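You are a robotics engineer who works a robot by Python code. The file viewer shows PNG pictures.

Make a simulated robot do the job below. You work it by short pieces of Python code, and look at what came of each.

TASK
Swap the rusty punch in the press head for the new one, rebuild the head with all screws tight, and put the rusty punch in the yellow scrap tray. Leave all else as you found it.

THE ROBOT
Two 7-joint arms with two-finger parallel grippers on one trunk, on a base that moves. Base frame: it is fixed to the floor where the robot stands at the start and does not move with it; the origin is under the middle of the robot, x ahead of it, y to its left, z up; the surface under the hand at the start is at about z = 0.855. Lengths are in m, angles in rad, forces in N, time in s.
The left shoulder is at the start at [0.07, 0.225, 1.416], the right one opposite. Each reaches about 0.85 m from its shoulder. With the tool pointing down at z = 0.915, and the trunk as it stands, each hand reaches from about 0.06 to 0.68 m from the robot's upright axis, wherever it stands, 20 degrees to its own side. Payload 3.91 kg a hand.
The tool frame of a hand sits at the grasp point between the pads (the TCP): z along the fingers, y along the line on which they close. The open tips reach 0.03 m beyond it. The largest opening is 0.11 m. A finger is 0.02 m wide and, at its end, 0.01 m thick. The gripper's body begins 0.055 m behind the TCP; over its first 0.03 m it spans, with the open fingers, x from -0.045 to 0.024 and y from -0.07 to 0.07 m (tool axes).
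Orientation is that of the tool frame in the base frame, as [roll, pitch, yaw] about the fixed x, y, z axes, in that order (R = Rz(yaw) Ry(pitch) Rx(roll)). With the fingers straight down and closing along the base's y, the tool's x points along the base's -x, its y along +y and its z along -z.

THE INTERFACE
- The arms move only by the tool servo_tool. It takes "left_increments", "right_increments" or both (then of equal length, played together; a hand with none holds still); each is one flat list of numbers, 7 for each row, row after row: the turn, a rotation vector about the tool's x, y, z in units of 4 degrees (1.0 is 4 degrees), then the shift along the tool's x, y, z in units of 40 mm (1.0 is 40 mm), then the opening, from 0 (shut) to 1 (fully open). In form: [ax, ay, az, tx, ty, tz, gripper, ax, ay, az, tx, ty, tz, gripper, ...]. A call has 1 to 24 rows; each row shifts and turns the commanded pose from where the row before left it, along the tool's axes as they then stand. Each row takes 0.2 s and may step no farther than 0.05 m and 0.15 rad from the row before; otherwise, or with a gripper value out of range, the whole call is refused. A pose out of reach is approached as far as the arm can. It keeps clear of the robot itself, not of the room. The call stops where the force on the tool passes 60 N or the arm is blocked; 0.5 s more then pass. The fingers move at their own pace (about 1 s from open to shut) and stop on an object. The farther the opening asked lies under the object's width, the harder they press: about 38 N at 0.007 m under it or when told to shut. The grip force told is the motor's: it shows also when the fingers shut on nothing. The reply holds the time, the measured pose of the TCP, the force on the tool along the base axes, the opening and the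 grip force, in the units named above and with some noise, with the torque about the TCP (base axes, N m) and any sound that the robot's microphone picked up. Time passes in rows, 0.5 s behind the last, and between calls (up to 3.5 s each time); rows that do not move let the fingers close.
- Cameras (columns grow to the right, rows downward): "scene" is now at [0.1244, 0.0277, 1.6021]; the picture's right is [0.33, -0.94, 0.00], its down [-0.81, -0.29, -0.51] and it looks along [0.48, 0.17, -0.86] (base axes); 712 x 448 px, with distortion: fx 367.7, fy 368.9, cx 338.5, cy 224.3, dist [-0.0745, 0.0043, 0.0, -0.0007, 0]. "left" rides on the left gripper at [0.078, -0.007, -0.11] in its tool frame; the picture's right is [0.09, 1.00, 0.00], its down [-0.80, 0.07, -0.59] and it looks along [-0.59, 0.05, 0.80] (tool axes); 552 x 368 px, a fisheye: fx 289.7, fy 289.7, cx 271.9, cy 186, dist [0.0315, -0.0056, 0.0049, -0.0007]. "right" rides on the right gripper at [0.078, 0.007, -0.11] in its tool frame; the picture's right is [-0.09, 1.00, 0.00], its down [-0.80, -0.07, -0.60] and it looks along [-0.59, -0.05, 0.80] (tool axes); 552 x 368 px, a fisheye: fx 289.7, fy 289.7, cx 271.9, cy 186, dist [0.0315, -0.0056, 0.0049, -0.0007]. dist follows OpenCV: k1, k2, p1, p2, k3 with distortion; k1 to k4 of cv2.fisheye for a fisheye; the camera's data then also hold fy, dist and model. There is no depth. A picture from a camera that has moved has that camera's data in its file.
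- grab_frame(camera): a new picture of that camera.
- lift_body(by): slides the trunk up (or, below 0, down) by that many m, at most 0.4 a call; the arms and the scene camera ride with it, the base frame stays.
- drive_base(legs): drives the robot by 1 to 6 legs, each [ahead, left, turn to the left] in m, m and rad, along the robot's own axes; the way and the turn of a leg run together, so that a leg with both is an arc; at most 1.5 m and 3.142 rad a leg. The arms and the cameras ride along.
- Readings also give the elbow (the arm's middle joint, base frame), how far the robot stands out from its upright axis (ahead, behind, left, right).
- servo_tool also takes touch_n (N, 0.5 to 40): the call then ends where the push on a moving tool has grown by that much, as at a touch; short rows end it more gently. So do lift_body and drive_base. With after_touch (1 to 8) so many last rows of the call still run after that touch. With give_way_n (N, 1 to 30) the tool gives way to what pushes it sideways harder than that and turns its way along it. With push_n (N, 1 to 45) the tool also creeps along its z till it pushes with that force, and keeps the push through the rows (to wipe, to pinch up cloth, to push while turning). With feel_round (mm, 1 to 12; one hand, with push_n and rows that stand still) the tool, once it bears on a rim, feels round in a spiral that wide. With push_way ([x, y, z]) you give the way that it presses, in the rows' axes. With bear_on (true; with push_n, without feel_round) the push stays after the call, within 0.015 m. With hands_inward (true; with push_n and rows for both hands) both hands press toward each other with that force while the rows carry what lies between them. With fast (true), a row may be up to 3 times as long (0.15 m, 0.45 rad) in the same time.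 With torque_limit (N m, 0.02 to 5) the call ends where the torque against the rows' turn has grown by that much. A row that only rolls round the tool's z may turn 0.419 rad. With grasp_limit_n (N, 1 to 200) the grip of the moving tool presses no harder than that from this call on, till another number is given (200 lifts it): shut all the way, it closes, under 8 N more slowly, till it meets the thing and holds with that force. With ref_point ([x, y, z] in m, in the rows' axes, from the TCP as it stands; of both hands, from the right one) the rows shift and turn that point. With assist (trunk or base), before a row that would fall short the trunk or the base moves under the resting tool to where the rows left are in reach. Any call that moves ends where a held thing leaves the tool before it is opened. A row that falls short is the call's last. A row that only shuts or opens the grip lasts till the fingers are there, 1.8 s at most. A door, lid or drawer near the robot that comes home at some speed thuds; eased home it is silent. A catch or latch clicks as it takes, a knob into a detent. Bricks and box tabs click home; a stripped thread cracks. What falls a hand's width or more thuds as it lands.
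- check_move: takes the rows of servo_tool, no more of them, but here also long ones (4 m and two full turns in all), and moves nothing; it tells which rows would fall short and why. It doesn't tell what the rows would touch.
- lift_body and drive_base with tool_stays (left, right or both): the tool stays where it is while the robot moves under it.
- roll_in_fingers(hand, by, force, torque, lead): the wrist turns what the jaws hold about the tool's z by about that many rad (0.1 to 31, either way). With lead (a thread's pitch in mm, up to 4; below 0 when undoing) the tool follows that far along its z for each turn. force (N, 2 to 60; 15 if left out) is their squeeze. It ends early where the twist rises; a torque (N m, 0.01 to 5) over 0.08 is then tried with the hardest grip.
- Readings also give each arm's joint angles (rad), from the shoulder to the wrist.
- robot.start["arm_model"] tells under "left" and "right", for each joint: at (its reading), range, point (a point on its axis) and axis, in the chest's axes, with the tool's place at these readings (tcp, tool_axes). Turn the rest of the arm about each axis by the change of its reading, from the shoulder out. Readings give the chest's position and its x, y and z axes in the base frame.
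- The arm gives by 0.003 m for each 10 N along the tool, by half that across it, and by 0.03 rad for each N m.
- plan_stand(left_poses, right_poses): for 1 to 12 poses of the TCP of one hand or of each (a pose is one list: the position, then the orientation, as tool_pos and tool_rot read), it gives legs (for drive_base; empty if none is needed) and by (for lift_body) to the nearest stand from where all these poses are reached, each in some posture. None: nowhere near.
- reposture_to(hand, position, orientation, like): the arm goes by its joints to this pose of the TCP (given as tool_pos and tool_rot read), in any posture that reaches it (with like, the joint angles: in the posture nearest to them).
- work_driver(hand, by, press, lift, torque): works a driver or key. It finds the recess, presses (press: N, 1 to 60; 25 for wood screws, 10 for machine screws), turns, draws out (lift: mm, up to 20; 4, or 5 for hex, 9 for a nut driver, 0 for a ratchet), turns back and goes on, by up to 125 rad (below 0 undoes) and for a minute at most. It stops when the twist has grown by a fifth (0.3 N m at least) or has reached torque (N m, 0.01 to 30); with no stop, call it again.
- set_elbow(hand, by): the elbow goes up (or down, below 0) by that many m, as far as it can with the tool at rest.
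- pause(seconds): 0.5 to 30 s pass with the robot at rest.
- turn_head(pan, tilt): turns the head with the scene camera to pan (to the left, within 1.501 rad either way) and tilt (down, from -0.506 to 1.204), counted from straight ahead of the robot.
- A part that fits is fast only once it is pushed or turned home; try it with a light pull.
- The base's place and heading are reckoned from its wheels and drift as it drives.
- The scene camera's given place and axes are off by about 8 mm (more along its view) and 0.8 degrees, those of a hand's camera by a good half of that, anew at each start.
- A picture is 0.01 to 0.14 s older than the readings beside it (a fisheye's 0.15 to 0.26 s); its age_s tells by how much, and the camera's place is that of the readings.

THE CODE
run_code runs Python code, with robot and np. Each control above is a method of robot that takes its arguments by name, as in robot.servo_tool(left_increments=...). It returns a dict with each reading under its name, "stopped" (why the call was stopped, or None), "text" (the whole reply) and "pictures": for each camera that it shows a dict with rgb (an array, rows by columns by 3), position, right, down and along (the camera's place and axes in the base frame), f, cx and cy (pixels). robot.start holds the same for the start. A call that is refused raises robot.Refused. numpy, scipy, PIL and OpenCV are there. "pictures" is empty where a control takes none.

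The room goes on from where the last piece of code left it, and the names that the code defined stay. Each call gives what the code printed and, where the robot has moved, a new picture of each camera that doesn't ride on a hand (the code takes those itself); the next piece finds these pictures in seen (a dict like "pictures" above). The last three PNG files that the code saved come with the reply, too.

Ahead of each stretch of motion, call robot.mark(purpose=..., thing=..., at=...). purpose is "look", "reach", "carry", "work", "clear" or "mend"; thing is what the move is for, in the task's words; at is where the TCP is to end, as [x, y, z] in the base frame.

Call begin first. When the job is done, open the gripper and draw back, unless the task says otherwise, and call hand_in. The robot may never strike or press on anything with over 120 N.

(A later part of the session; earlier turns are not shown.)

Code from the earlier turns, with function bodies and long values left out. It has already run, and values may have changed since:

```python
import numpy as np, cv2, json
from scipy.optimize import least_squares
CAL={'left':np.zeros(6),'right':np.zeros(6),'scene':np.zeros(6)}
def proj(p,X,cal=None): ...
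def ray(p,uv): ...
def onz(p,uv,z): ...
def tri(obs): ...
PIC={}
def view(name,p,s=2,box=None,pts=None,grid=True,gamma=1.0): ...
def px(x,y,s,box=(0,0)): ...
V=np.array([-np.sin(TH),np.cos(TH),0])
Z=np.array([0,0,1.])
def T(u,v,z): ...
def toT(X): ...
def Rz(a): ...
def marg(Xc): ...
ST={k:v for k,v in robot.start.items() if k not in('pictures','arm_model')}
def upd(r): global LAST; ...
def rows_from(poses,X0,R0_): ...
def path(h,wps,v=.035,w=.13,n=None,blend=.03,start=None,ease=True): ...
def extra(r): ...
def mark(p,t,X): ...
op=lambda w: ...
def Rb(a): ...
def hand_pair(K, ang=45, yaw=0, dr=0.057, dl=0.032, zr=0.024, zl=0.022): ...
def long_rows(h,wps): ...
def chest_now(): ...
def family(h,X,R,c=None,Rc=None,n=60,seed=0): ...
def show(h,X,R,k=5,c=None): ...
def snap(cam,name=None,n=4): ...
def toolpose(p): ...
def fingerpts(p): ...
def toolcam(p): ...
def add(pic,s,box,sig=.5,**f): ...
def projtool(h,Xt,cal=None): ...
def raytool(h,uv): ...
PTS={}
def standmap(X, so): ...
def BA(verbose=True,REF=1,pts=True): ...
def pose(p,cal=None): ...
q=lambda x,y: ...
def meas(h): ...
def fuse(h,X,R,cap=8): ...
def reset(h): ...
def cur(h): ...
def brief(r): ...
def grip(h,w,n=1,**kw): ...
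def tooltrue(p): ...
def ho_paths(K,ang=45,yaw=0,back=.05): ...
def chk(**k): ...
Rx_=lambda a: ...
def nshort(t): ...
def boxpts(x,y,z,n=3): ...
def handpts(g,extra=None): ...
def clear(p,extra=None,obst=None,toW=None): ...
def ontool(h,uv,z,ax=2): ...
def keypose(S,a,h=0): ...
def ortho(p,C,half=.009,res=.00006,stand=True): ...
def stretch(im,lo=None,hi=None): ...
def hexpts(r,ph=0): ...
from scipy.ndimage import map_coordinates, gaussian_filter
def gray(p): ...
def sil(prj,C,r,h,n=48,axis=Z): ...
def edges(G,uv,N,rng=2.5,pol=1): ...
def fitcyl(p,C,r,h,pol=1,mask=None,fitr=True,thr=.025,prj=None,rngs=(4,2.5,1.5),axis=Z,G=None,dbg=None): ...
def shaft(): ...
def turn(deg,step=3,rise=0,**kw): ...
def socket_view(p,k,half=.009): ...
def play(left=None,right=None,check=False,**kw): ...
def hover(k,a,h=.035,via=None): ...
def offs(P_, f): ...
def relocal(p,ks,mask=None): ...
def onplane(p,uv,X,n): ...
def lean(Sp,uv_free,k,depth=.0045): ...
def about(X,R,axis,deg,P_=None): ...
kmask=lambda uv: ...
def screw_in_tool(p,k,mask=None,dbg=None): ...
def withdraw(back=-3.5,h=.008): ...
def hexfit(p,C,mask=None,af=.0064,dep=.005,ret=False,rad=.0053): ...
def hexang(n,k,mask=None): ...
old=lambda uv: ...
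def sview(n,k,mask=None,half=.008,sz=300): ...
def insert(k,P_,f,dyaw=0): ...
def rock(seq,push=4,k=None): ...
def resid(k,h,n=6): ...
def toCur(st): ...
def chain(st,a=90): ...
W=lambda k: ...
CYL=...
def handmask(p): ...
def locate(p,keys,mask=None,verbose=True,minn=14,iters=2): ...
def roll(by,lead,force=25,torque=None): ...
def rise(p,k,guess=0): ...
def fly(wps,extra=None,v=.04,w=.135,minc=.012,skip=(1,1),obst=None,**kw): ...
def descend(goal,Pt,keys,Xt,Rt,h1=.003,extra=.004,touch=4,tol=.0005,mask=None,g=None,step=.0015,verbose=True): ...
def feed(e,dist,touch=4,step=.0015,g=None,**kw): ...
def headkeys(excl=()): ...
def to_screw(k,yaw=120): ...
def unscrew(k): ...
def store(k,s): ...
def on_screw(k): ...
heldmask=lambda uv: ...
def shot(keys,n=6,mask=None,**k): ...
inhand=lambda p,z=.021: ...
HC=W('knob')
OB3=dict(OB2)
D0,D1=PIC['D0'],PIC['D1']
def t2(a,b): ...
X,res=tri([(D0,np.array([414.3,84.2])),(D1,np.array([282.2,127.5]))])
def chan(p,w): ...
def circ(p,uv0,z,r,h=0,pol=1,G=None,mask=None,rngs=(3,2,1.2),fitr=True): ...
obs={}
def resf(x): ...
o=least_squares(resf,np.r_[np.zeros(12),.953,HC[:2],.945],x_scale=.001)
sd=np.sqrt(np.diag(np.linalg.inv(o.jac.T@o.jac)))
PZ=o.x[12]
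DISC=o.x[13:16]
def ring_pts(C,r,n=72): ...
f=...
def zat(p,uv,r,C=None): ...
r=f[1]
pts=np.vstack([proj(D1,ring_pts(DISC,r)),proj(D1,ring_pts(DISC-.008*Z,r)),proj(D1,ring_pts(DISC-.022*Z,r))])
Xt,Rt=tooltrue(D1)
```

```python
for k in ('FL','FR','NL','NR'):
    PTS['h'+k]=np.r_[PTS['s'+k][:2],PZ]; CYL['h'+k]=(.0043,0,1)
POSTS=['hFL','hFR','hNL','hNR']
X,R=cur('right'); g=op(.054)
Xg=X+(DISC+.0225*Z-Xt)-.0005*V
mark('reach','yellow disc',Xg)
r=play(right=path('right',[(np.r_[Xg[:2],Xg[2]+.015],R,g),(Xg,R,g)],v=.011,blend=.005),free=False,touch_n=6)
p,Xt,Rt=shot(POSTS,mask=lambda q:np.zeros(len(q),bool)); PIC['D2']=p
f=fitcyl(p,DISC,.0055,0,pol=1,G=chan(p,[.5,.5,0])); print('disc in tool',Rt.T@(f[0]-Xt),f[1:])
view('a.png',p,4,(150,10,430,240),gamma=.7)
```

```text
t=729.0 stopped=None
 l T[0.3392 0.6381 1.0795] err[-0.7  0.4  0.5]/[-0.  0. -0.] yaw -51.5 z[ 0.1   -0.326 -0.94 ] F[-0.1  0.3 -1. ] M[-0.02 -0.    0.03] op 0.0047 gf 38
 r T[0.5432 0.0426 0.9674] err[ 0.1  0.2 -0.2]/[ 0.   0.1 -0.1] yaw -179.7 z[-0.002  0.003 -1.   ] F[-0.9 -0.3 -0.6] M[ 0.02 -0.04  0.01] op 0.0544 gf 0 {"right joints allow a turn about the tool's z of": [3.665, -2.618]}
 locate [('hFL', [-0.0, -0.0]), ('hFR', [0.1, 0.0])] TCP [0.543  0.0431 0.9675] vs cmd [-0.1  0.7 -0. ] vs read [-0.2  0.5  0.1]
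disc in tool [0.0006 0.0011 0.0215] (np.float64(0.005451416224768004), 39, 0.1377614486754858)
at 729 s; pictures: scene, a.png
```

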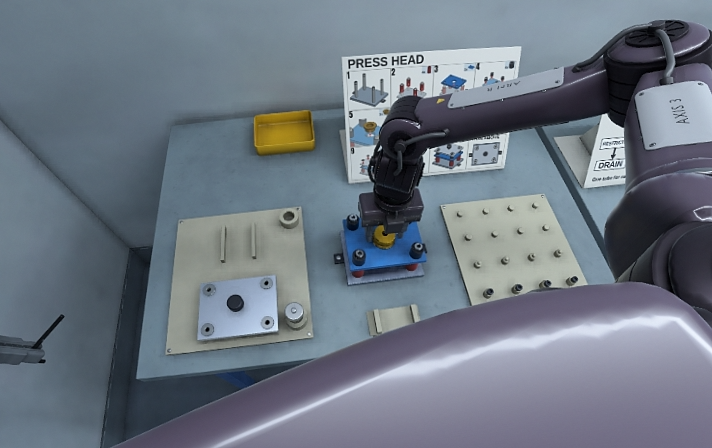

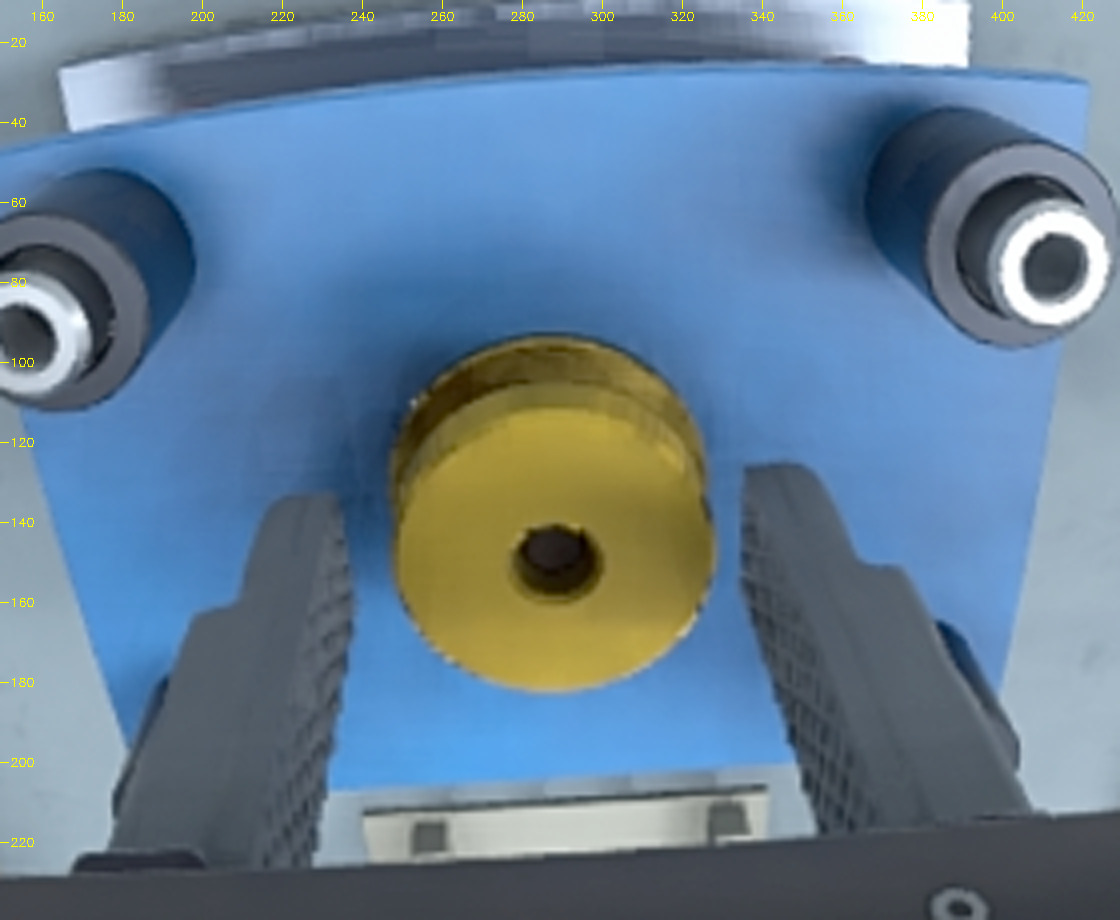

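```python
X,R=cur('right'); X1=X+.0006*Z-.0007*V
r=play(right=[(X1,R,op(.047)),(X1,R,0),(X1,R,0),(X1,R,0),(X1,R,0)],free=False,grasp_limit_n=22)
p,Xt,Rt=shot(POSTS,mask=lambda q:np.zeros(len(q),bool)); PIC['D3']=p; DISC_POSE=(Xt.copy(),Rt.copy(),X1.copy())
f=fitcyl(p,DISC,.0055,0,pol=1,G=chan(p,[.5,.5,0])); DISC_T=Rt.T@(f[0]-Xt); print('disc in tool',DISC_T,f[1:])
view('a.png',p,4,(150,10,430,240),gamma=.7)
if abs(ST['right_opening']-.043)<.004:
    mark('carry','yellow disc',T(.555,.262,.89))
    r=play(right=path('right',[(X1+.008*Z,R,0),(X1+.04*Z,R,0)],v=.008),free=False)
    p=snap('right','D4',6); view('b.png',p,4,(150,10,430,240),gamma=.7)
```

```text
t=731.0 stopped=None
 l T[0.3392 0.6381 1.0795] err[-0.7  0.4  0.5]/[-0.  0. -0.] yaw -51.5 z[ 0.1   -0.326 -0.94 ] F[-0.1  0.1 -0.3] M[ 0.02 -0.01 -0.01] op 0.0047 gf 38
 r T[0.5431 0.0431 0.968 ] err[ 0.   1.5 -0.2]/[ 0. -0.  0.] yaw -179.6 z[-0.     0.003 -1.   ] F[-0.5  0.9  0.6] M[ 0.01 -0.    0.  ] op 0.0430 gf 22 {'left_mean force': [0.2, -0.29, -0.3], 'right_mean force': [0.18, -0.12, -0.21], "right joints allow a turn about the tool's z of": [3.665, -2.618]}
 locate [('hFL', [0.0, 0.1]), ('hFR', [0.0, -0.1])] TCP [0.5429 0.042  0.9679] vs cmd [-0.2  0.3 -0.3] vs read [-0.2 -1.2 -0.1]
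disc in tool [0.0006 0.0001 0.0218] (np.float64(0.005552493739141668), 42, 0.17463098921731468)
t=732.8 stopped=None
 l T[0.339  0.6379 1.0796] err[-0.9  0.3  0.6]/[-0.  0. -0.] yaw -51.5 z[ 0.1   -0.326 -0.94 ] F[-0.4  0.   0.8] M[ 0.    0.   -0.01] op 0.0047 gf 38
 r T[0.5432 0.0426 1.0095] err[0.1 0.9 1.3]/[ 0. -0.  0.] yaw -179.6 z[-0.     0.003 -1.   ] F[0.1 1.  0.3] M[-0.01 -0.02 -0.02] op 0.0430 gf 22 {"right joints allow a turn about the tool's z of": [3.491, -2.618]}
at 733 s; pictures: scene, a.png, b.png
```

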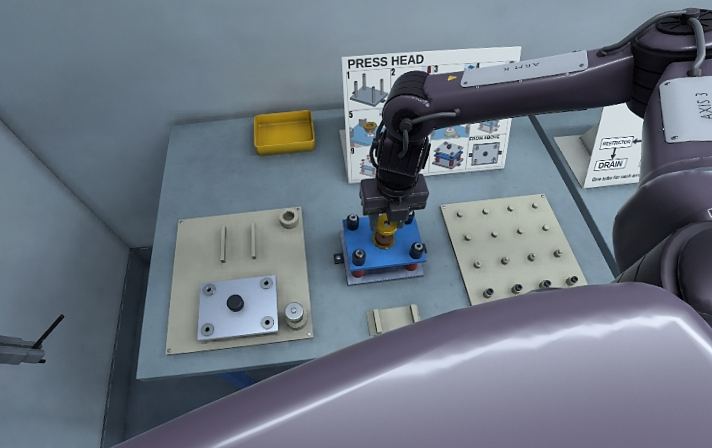

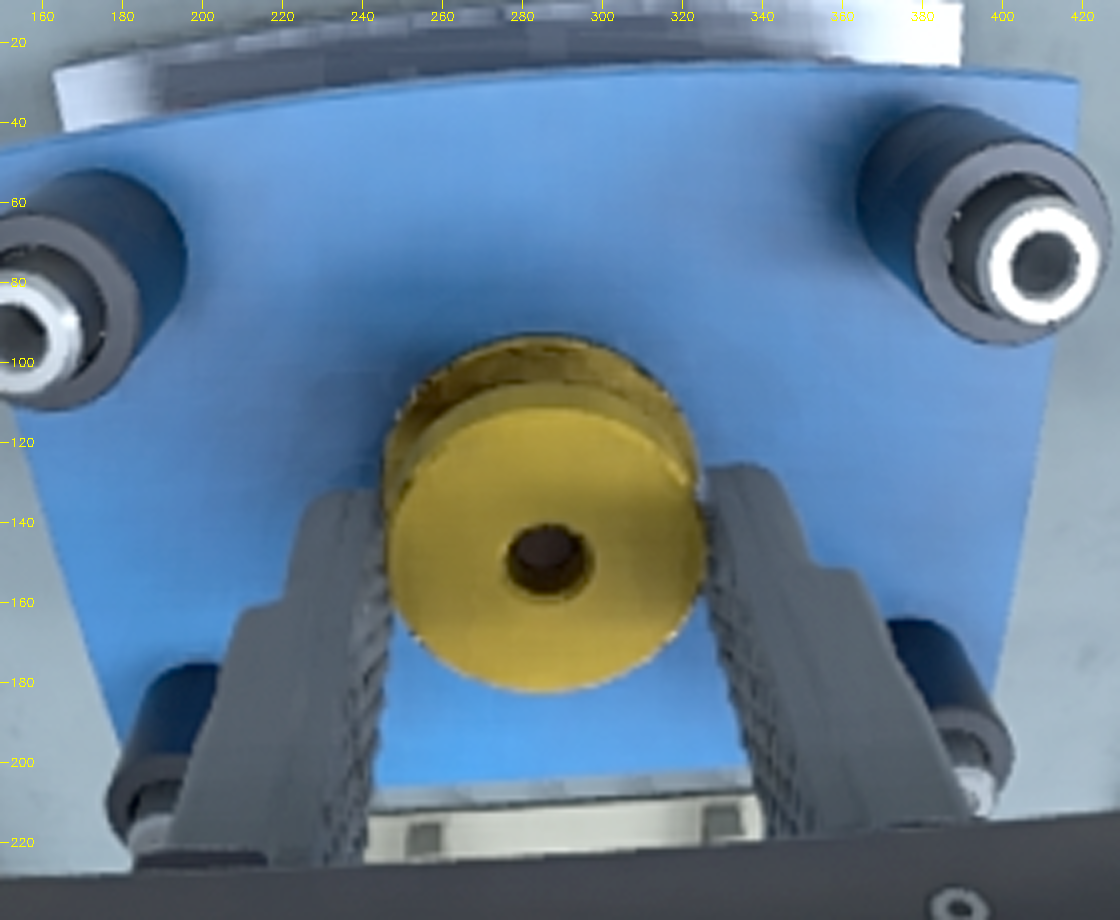

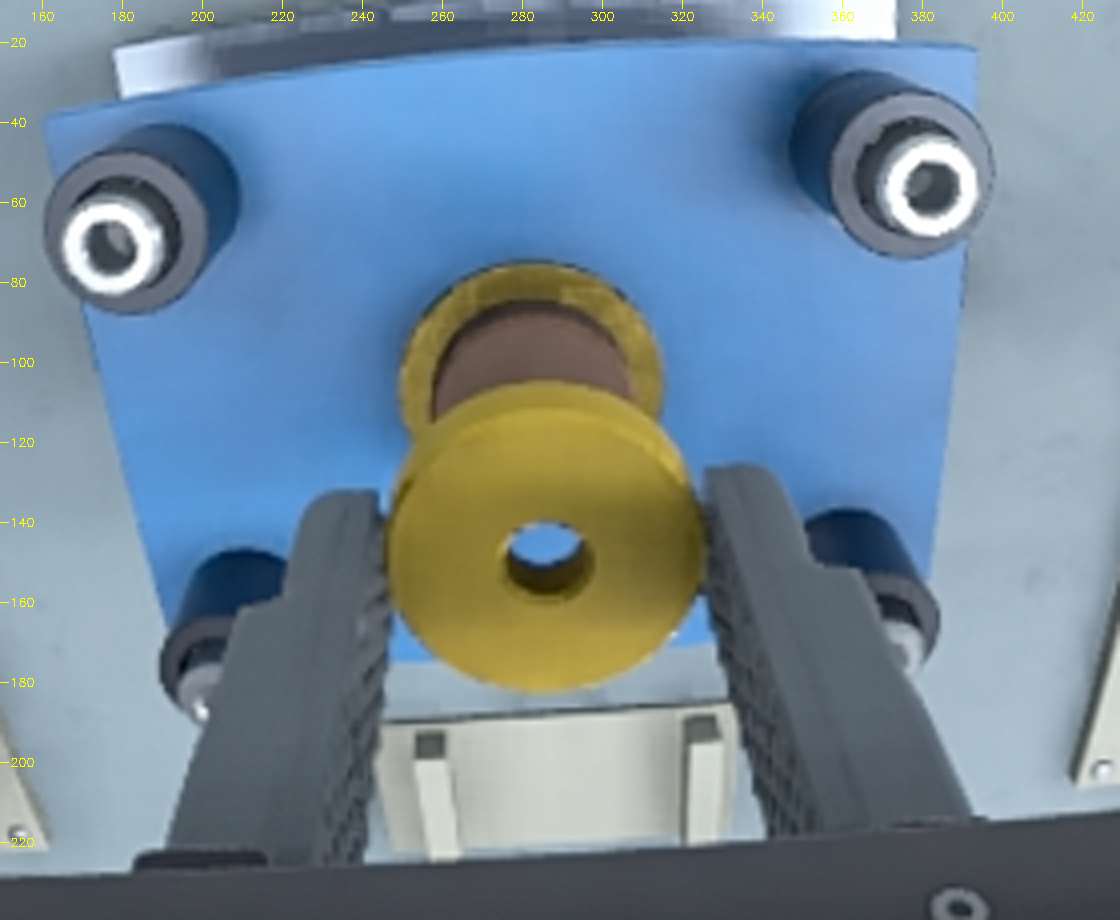

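```python
PTS['dpark']=T(.556,.262,.857); DP=W('dpark')
OB3['plate']=((.383,.512),(.277,.442),(.85,.912)); OB3['railF']=((.555,.652),(.322,.336),(.85,.875))
X,R=cur('right')
ex=boxpts((-.022,.022),(-.022,.022),(.021,.032))
ob={k:v for k,v in OB3.items() if k!='table'}
Xd=DP+.040*Z
r=fly([(np.r_[DP[:2]*.75+X[:2]*.25,1.008],R,0),(DP+.085*Z,R,0),(Xd,R,0)],extra=ex,obst=ob,v=.035,minc=.008)
print(brief(r))
if r and not r['stopped']:
    p=snap('right','D5',6); view('a.png',p,2.5)
    r=feed(np.zeros(3),.014,touch=3,step=.002)
    print(brief(r))
    p=snap('right','D6',6); view('b.png',p,2.5)
```

```text
t=736.0 stopped=None
 l T[0.339  0.6384 1.0794] err[-0.9  0.7  0.4]/[-0.  0. -0.] yaw -51.5 z[ 0.1   -0.326 -0.94 ] F[ 0.2 -0.6  0.6] M[-0.    0.02 -0.01] op 0.0047 gf 38
 r T[0.5578 0.2595 0.8971] err[0.7 1.  0.1]/[-0.1 -0.   0. ] yaw -179.6 z[-0.     0.001 -1.   ] F[-0.4 -0.8 -0.2] M[ 0.02 -0.01  0.03] op 0.0430 gf 22
 feed stopped in row 7 ( F [-0.1 -0.4  0.1] went 0.0064
t=737.9 stopped=stopped in row 7 (right hand): the force on the tool changed by as much as was asked; the commanded pose now lies on the row's line, as far along as the tool got
 l T[0.3393 0.6384 1.0792] err[-0.6  0.8  0.2]/[-0.1  0.1 -0. ] yaw -51.5 z[ 0.099 -0.327 -0.94 ] F[-0.3  0.2  0.4] M[ 0.   -0.02 -0.01] op 0.0047 gf 38
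 r T[0.558  0.259  0.8906] err[1.  0.5 0. ]/[-0.1 -0.  -0.1] yaw -179.7 z[-0.     0.001 -1.   ] F[-0.1 -0.4  0.1] M[-0.   -0.04  0.02] op 0.0430 gf 22
at 738 s; pictures: scene, a.png, b.png
```

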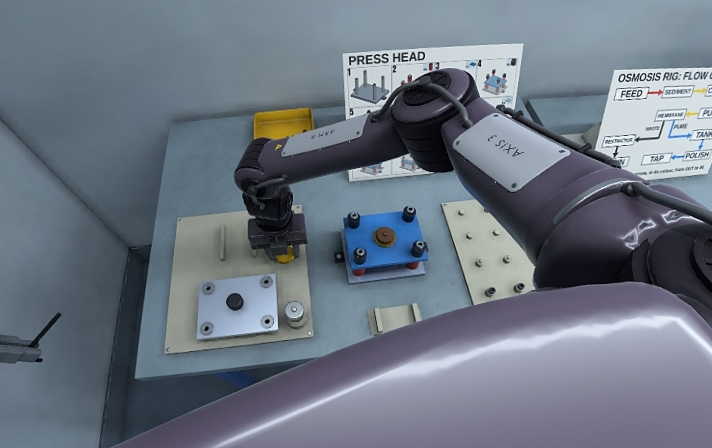

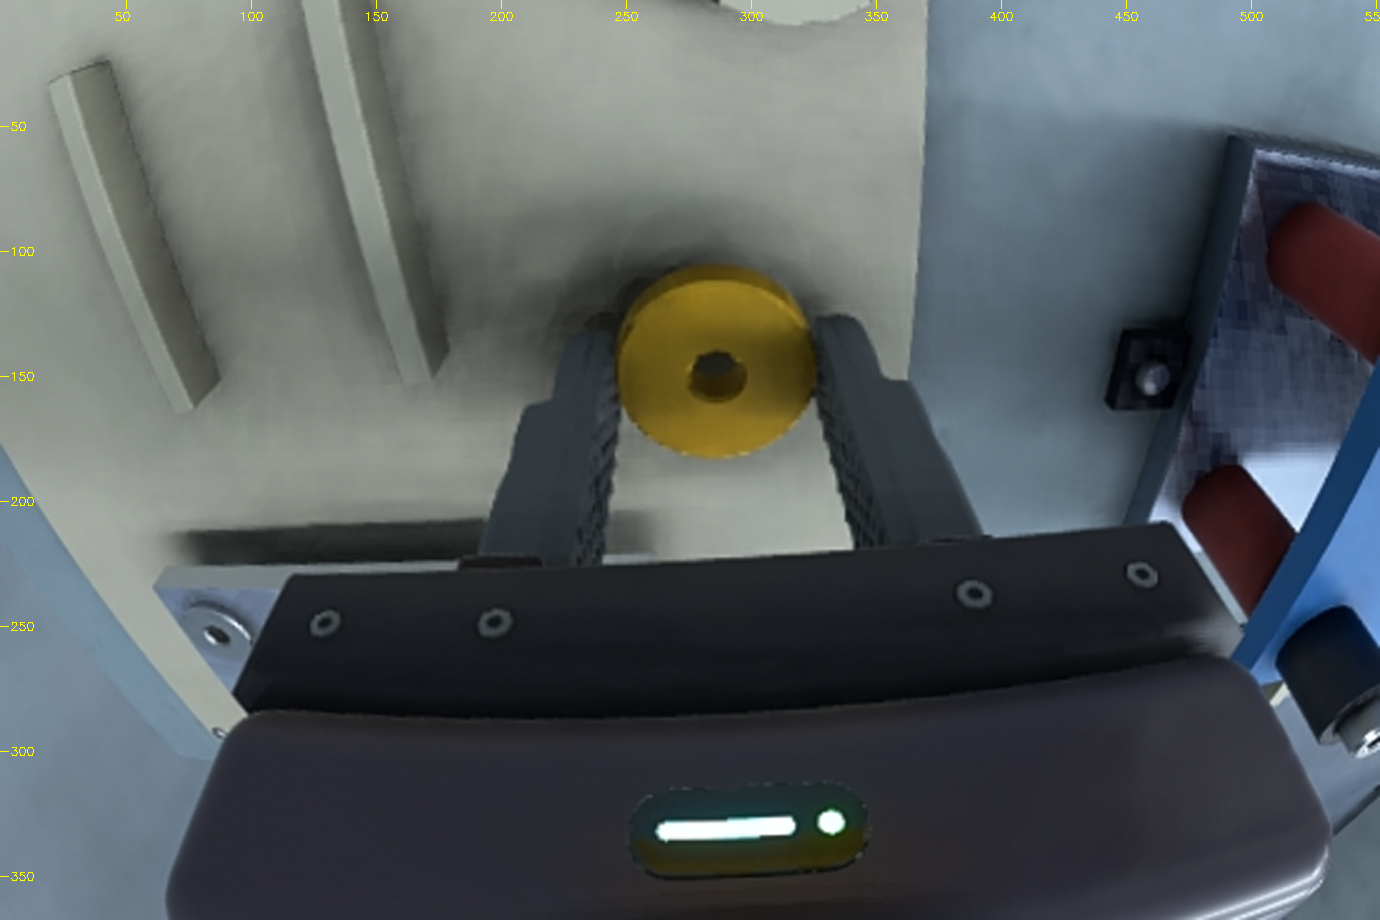

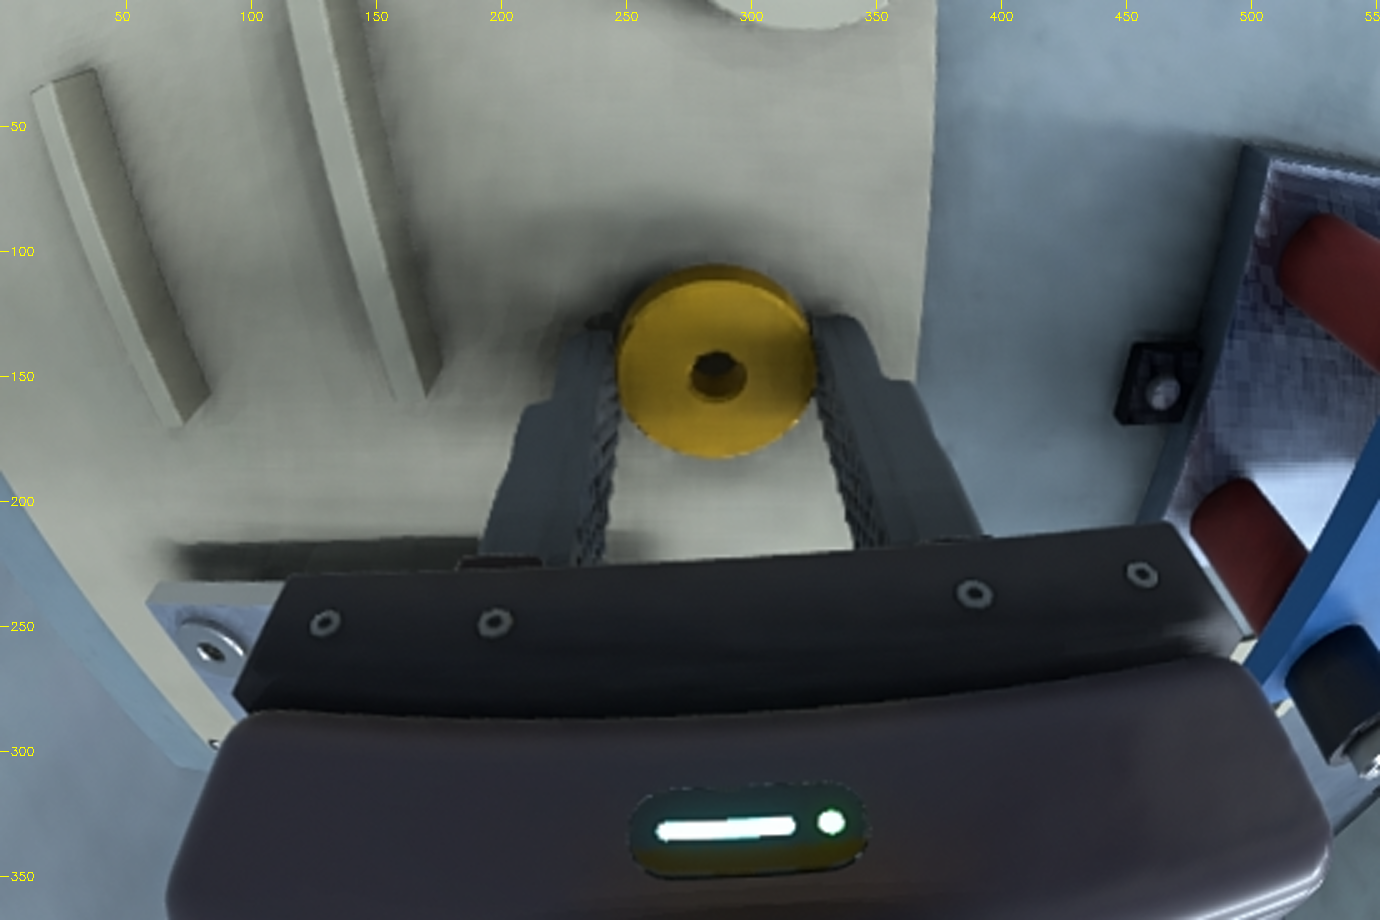

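```python
X,R=cur('right'); DPARK=(meas('right')[0].copy(),R.copy(),X.copy())
mark('clear','yellow disc',X+.05*Z)
g=op(.056)
r=play(right=[(X-.0004*Z,R,op(.047)),(X-.0004*Z,R,g),(X,R,g)],free=False,quiet=True)
p=snap('right','D7',4)
mark('reach','rusty punch',np.r_[HC[:2],.9585])
Xa=T(.56,.19,1.005)
r=fly([(X+.075*Z,R,g),(Xa,R,op(.05))],obst=ob,skip=(2,0),minc=.008)
p=snap('right','D8',6); view('a.png',p,2.5)
r=fly([(np.r_[HC[:2],1.003]+.012*V,R,op(.044)),(np.r_[HC[:2],.985]+.001*V,R,op(.044))],obst={k:v for k,v in ob.items() if k!='head'},v=.03)
print(brief(r))
p,Xt,Rt=shot(POSTS,mask=lambda q:np.zeros(len(q),bool)); PIC['D9']=p; view('b.png',p,4,(150,10,430,240),gamma=.7)
```

```text
t=743.9 stopped=None
 l T[0.3392 0.638  1.0796] err[-0.7  0.3  0.6]/[-0.  -0.1  0.1] yaw -51.5 z[ 0.102 -0.326 -0.94 ] F[0.3 0.9 0.6] M[0.   0.01 0.01] op 0.0047 gf 38
 r T[0.5447 0.0438 0.9826] err[ 0.9  0.5 -1.8]/[-0.1  0.1  0. ] yaw -179.6 z[-0.002 -0.002 -1.   ] F[ 0.1  0.2 -0.1] M[-0.01 -0.01  0.02] op 0.0441 gf 0
 locate [('hFL', [0.1, 0.1]), ('hFR', [-0.0, -0.1])] TCP [0.5443 0.044  0.9826] vs cmd [ 0.5  0.6 -1.8] vs read [-0.4  0.1  0. ]
at 744 s; pictures: scene, a.png, b.png
```

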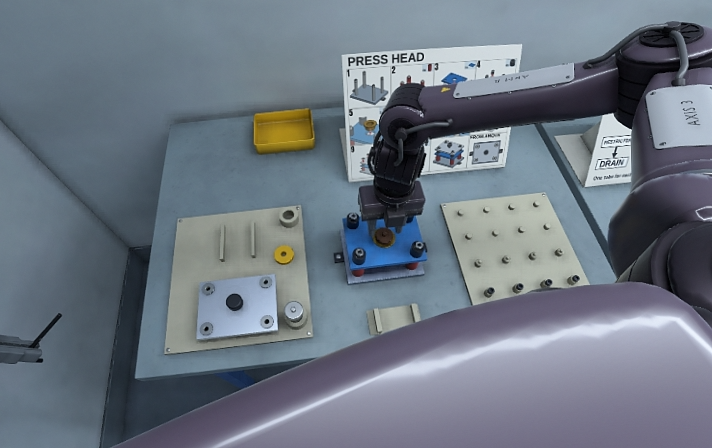

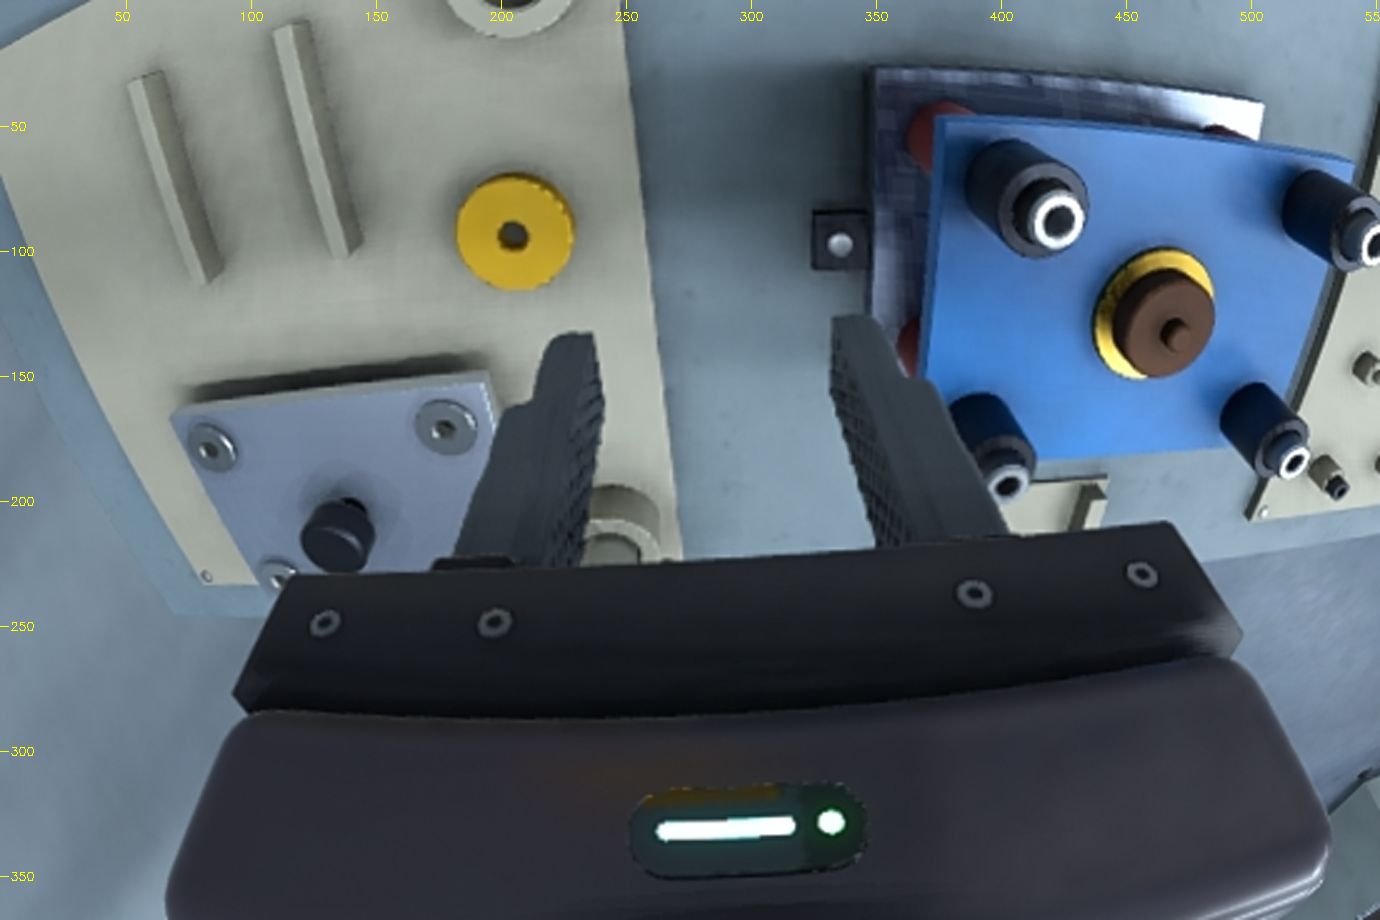

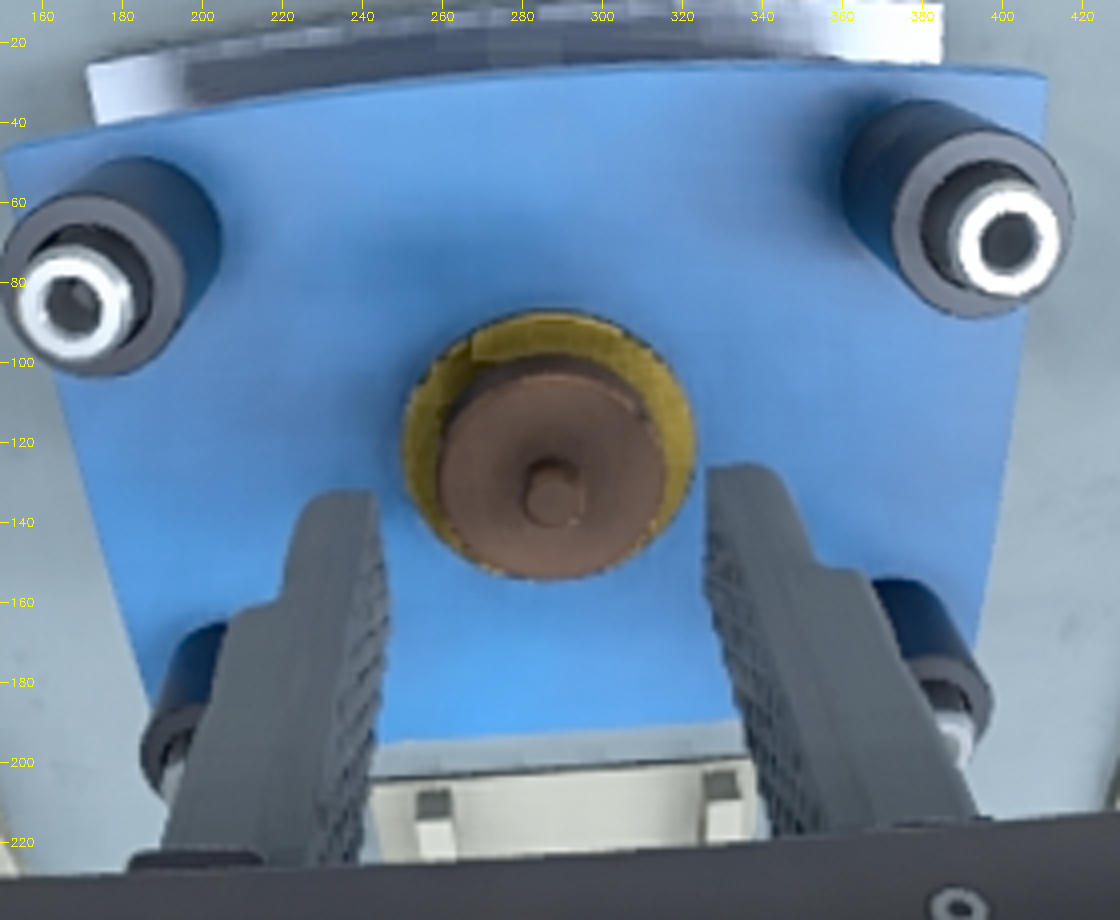

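```python
nomask=lambda q:np.zeros(len(q),bool)
D8,D9=PIC['D8'],PIC['D9']
locate(D8,POSTS)
view('a.png',D8,12,(425,90,500,160),gamma=.7)
view('b.png',D9,12,(245,80,330,160),gamma=.7)
```

```text
locate [('hFL', [-0.0, 0.1]), ('hFR', [0.0, -0.4]), ('hNR', [0.1, -0.0])] TCP [0.5606 0.1889 1.0047] vs cmd [ 16.8 145.5  20.3] vs read [ 0.8  1.1 -1. ]
at 744 s; pictures: a.png, b.png
```

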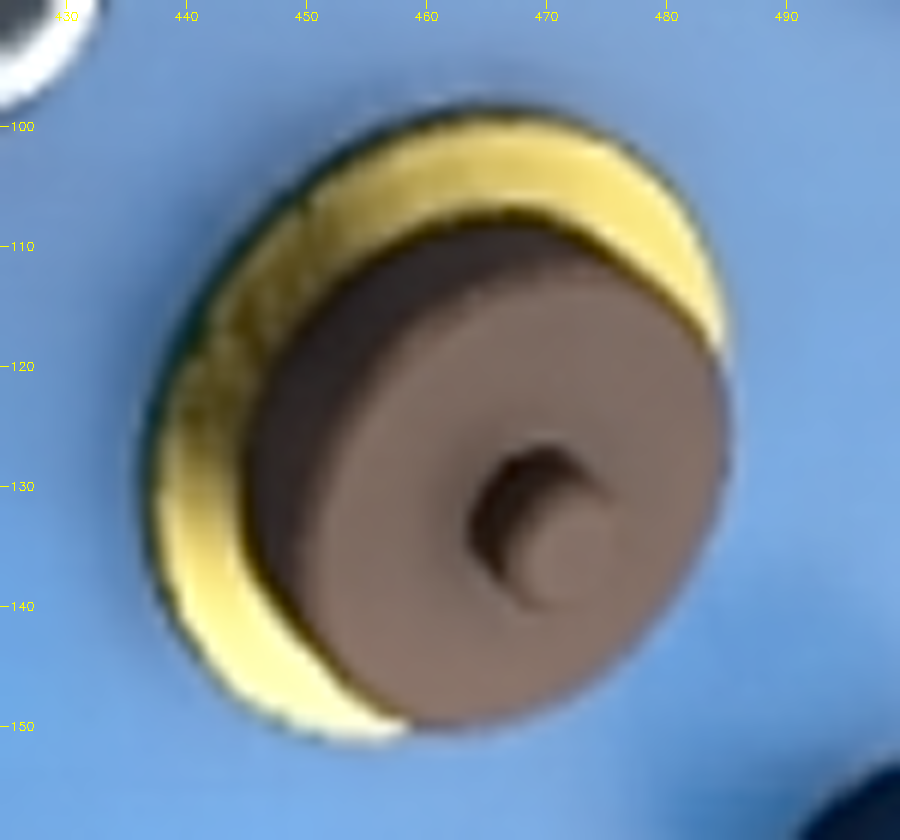

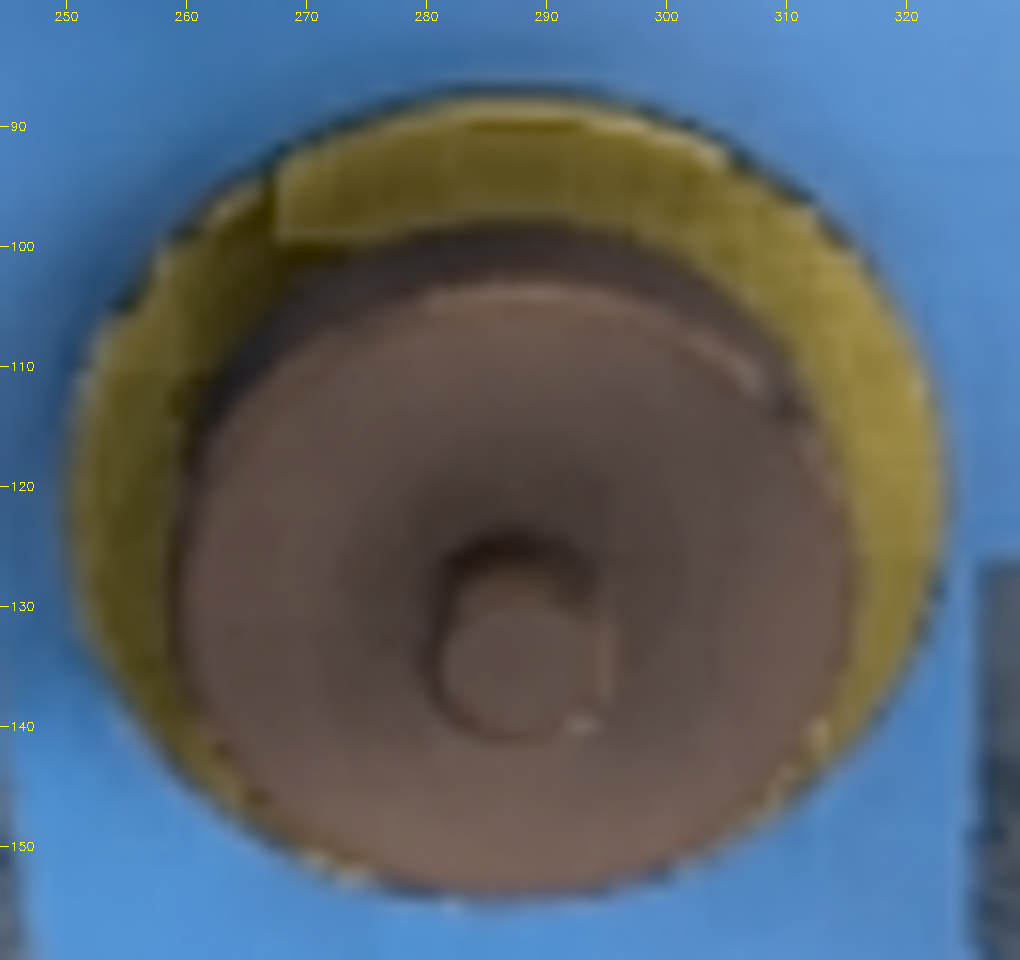

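```python
M8={'ht':[(730,430),(700,560),(600,680),(470,732),(300,540),(350,380),(470,280),(580,258)],'hb':[(245,480),(270,350),(350,265),(500,210),(255,590)],'ft':[(155,480),(200,330),(330,190),(500,113),(650,180),(720,300),(200,650),(360,745)],'nt':[(563,545)],'nb':[(470,520),(540,448)]}
M9={'ht':[(172,590),(860,580),(520,900),(520,278),(280,800),(760,810),(260,380),(780,380)],'hb':[(520,222),(300,300),(730,290)],'ft':[(68,500),(945,490),(520,100),(200,220),(830,220)],'nt':[(522,668)],'nb':[(520,533)]}
def resm(x):
    c=x[:2]; z0,z1,z2,rh,rf,rn=x[2:8]; o=[]
    for p,M,box in((D8,M8,(425,90)),(D9,M9,(245,80))):
        for k,l in M.items():
            z,r={'ht':(z1,rh),'hb':(z0,rh),'ft':(z0,rf),'nt':(z2,0),'nb':(z1,rn)}[k]
            P_=np.atleast_2d(onz(p,np.array([px(a,b,12,box) for a,b in l]),z))[:,:2]-c
            o+=list(P_.ravel()) if k=='nt' else list(np.linalg.norm(P_,axis=1)-r)
    return np.array(o)*1e3
o=least_squares(resm,np.r_[HC[:2],.926,.936,.942,.017,.023,.004],x_scale=.001)
print(toT(np.r_[o.x[:2],0]),o.x[2:].round(4),o.fun.round(1))
PUNCH=np.r_[o.x[:2],o.x[3]]; FLZ=o.x[2]; NUBZ=o.x[4]; RH=o.x[5]
Xt,Rt=tooltrue(D9); print('punch top in tool',Rt.T@(PUNCH-Xt))
```

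```text
[0.5434 0.042  0.    ] [0.9254 0.9343 0.9404 0.0178 0.0239 0.004 ] [ 0.1  0.5  0.5  0.3 -0.3  0.7  0.3 -0.  -0.9  0.5 -0.1 -0.5  0.1  0.2  0.4 -0.3  0.4 -0.8 -0.3 -0.3  0.5 -0.   0.2 -0.1  0.  -0.  -0.2 -0.1  0.2 -0.9 -0.
  0.3  0.1 -0.1 -0.4  0.  -0.1 -0.5  0.4  0.2  0.2 -0.4  0.   0.1]
punch top in tool [-0.0009  0.0018  0.0484]
at 744 s; pictures: none, as the robot has not moved
```

```python
X,R=cur('right'); g=op(.046)
Xg=np.r_[PUNCH[:2],.958]-.0004*V
r=play(right=path('right',[(np.r_[Xg[:2],Xg[2]+.012],R,g),(Xg,R,g)],v=.011,blend=.005),free=False,touch_n=6)
p,Xt,Rt=shot(POSTS,mask=nomask); PIC['P0']=p; pt=Rt.T@(PUNCH-Xt); print('punch in tool',pt)
view('a.png',p,4,(150,10,430,240),gamma=.7)
if not r['stopped'] and np.linalg.norm(pt[:2])<.002 and .0205<pt[2]<.0245:
    X,R=cur('right'); X1=X+.7*(Rt@np.r_[pt[:2],0])
    r=play(right=[(X1,R,op(.039)),(X1,R,0),(X1,R,0),(X1,R,0),(X1,R,0)],free=False,grasp_limit_n=30)
    p,Xt,Rt=shot(POSTS,mask=nomask); PIC['P1']=p; PUNCH_POSE=(Xt.copy(),Rt.copy(),X1.copy()); print('punch in tool',Rt.T@(PUNCH-Xt))
    view('b.png',p,4,(150,10,430,240),gamma=.7)
```

```text
t=745.9 stopped=None
 l T[0.3392 0.638  1.0797] err[-0.7  0.3  0.7]/[-0.  -0.1  0.1] yaw -51.5 z[ 0.102 -0.326 -0.94 ] F[ 0.5 -0.8 -1.1] M[-0.02  0.02  0.03] op 0.0047 gf 38
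 r T[0.5423 0.0422 0.9571] err[-1.   0.5 -0.9]/[ 0.1 -0.1  0. ] yaw -179.6 z[ 0.002  0.003 -1.   ] F[-0.4  0.1 -0.1] M[-0.    0.02  0.02] op 0.0458 gf 0 {"right joints allow a turn about the tool's z of": [3.665, -2.618]}
 locate [('hFL', [0.0, 0.1]), ('hFR', [0.0, -0.1])] TCP [0.5429 0.0426 0.957 ] vs cmd [-0.4  1.  -1. ] vs read [ 0.6  0.5 -0.1]
punch in tool [0.0004 0.0006 0.0227]
t=747.3 stopped=None
 l T[0.3392 0.6378 1.0796] err[-0.7  0.2  0.6]/[-0.  -0.1  0.1] yaw -51.5 z[ 0.102 -0.326 -0.94 ] F[-1.  -0.5  0.2] M[ 0.01  0.04 -0.01] op 0.0047 gf 38
 r T[0.5432 0.0402 0.9569] err[-0.4 -0.9 -1.1]/[-0.1 -0.   0. ] yaw -179.6 z[ 0.    -0.002 -1.   ] F[ 0.2 -0.2 -0.7] M[ 0.   -0.02 -0.02] op 0.0354 gf 30 {'left_mean force': [-0.01, -0.02, -0.17], 'right_mean force': [0.15, -0.14, 0.08], "right joints allow a turn about the tool's z of": [3.665, -2.618]}
 locate [('hFL', [0.0, -0.0]), ('hFR', [0.0, 0.0])] TCP [0.5437 0.0415 0.9569] vs cmd [ 0.1  0.4 -1.1] vs read [ 0.5  1.3 -0. ]
punch in tool [-0.0004 -0.0005  0.0226]
at 747 s; pictures: scene, a.png, b.png
```

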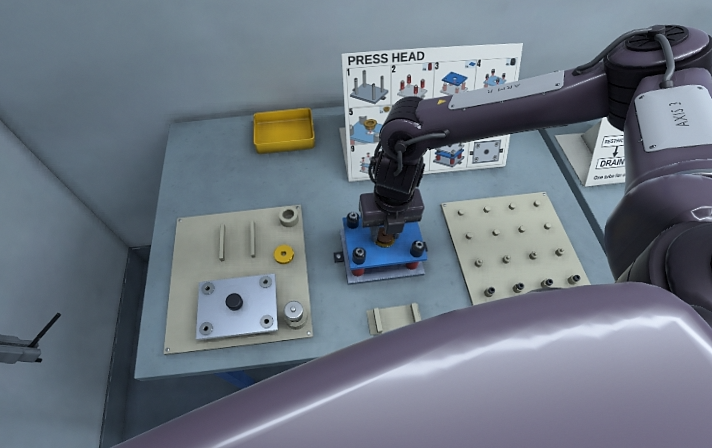

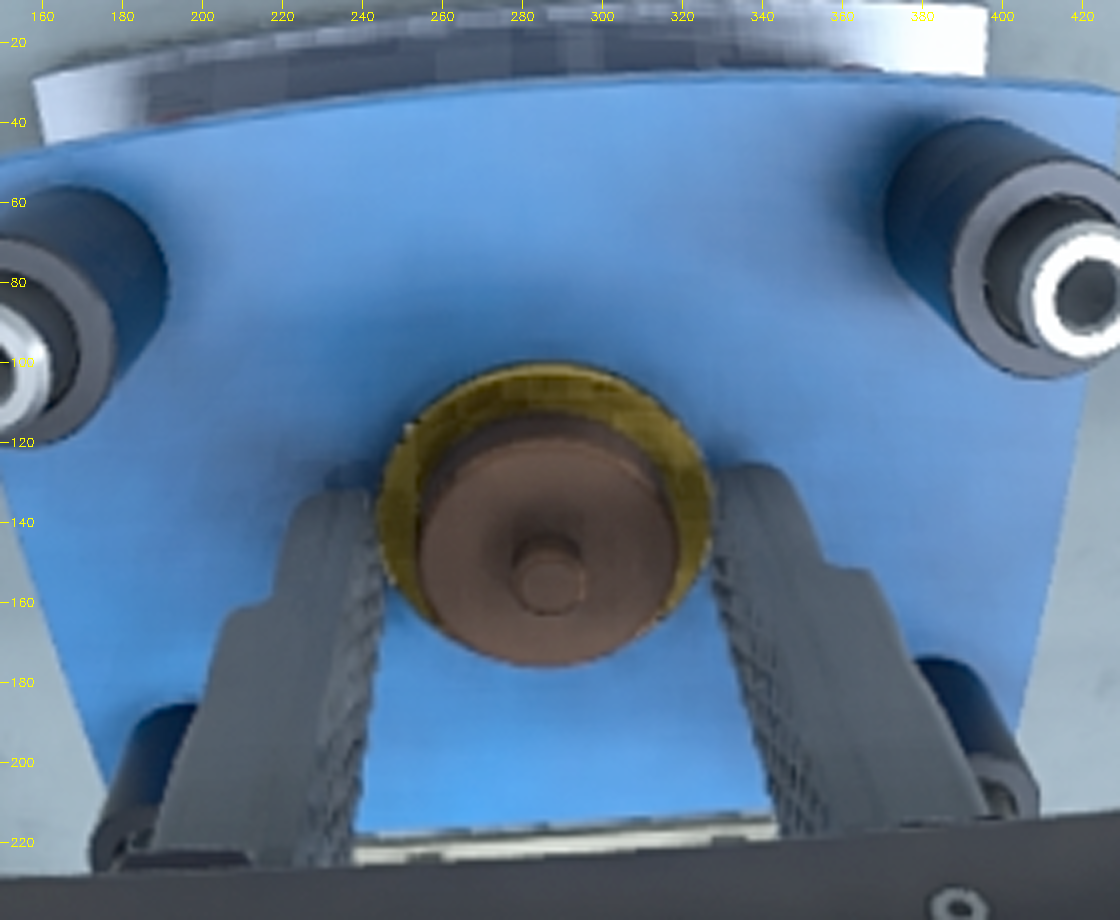

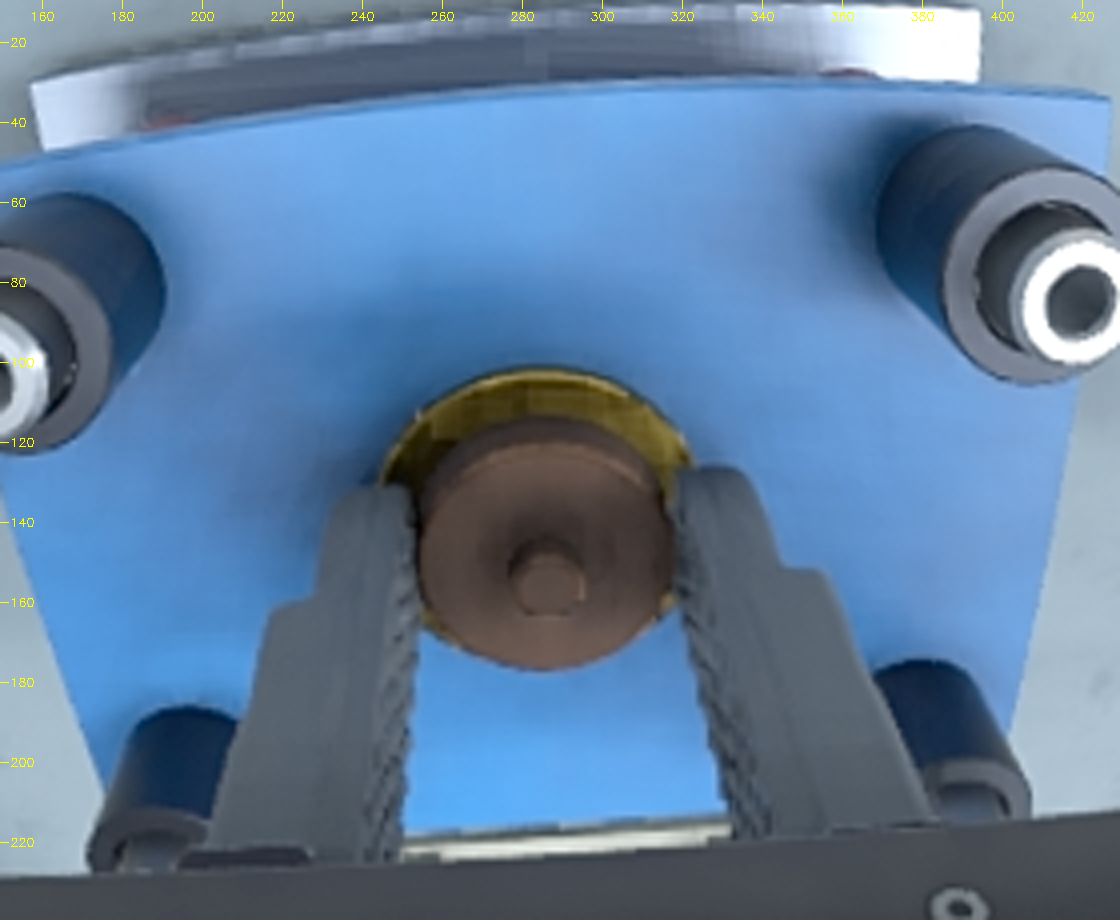

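```python
X,R=cur('right'); mark('carry','rusty punch',W('ring')+.06*Z)
r=play(right=path('right',[(X+.025*Z,R,0)],v=.005),free=False,touch_n=9)
p,Xt,Rt=shot(POSTS,mask=nomask); PIC['P2']=p; view('a.png',p,4,(150,10,430,240),gamma=.7)
s=snap('scene','S72',4); view('b.png',s,10,(335,185,440,290))
```

```text
t=749.3 stopped=None
 l T[0.3393 0.6378 1.0796] err[-0.6  0.2  0.6]/[-0.  -0.1  0.1] yaw -51.5 z[ 0.102 -0.326 -0.94 ] F[ 0.2 -0.1  0.5] M[-0.   -0.01 -0.01] op 0.0047 gf 38
 r T[0.5438 0.0428 0.9826] err[ 0.2  1.6 -0.4]/[-0.   0.1  0. ] yaw -179.6 z[-0.002  0.001 -1.   ] F[ 0.   0.1 -2.7] M[-0.02  0.04  0.  ] op 0.0354 gf 30 {"right joints allow a turn about the tool's z of": [3.491, -2.618]}
 locate [('hFL', [0.0, 0.0]), ('hFR', [0.0, -0.0])] TCP [0.5448 0.0419 0.9801] vs cmd [ 1.1  0.7 -2.9] vs read [ 1.  -0.9 -2.5]
at 749 s; pictures: scene, a.png, b.png
```

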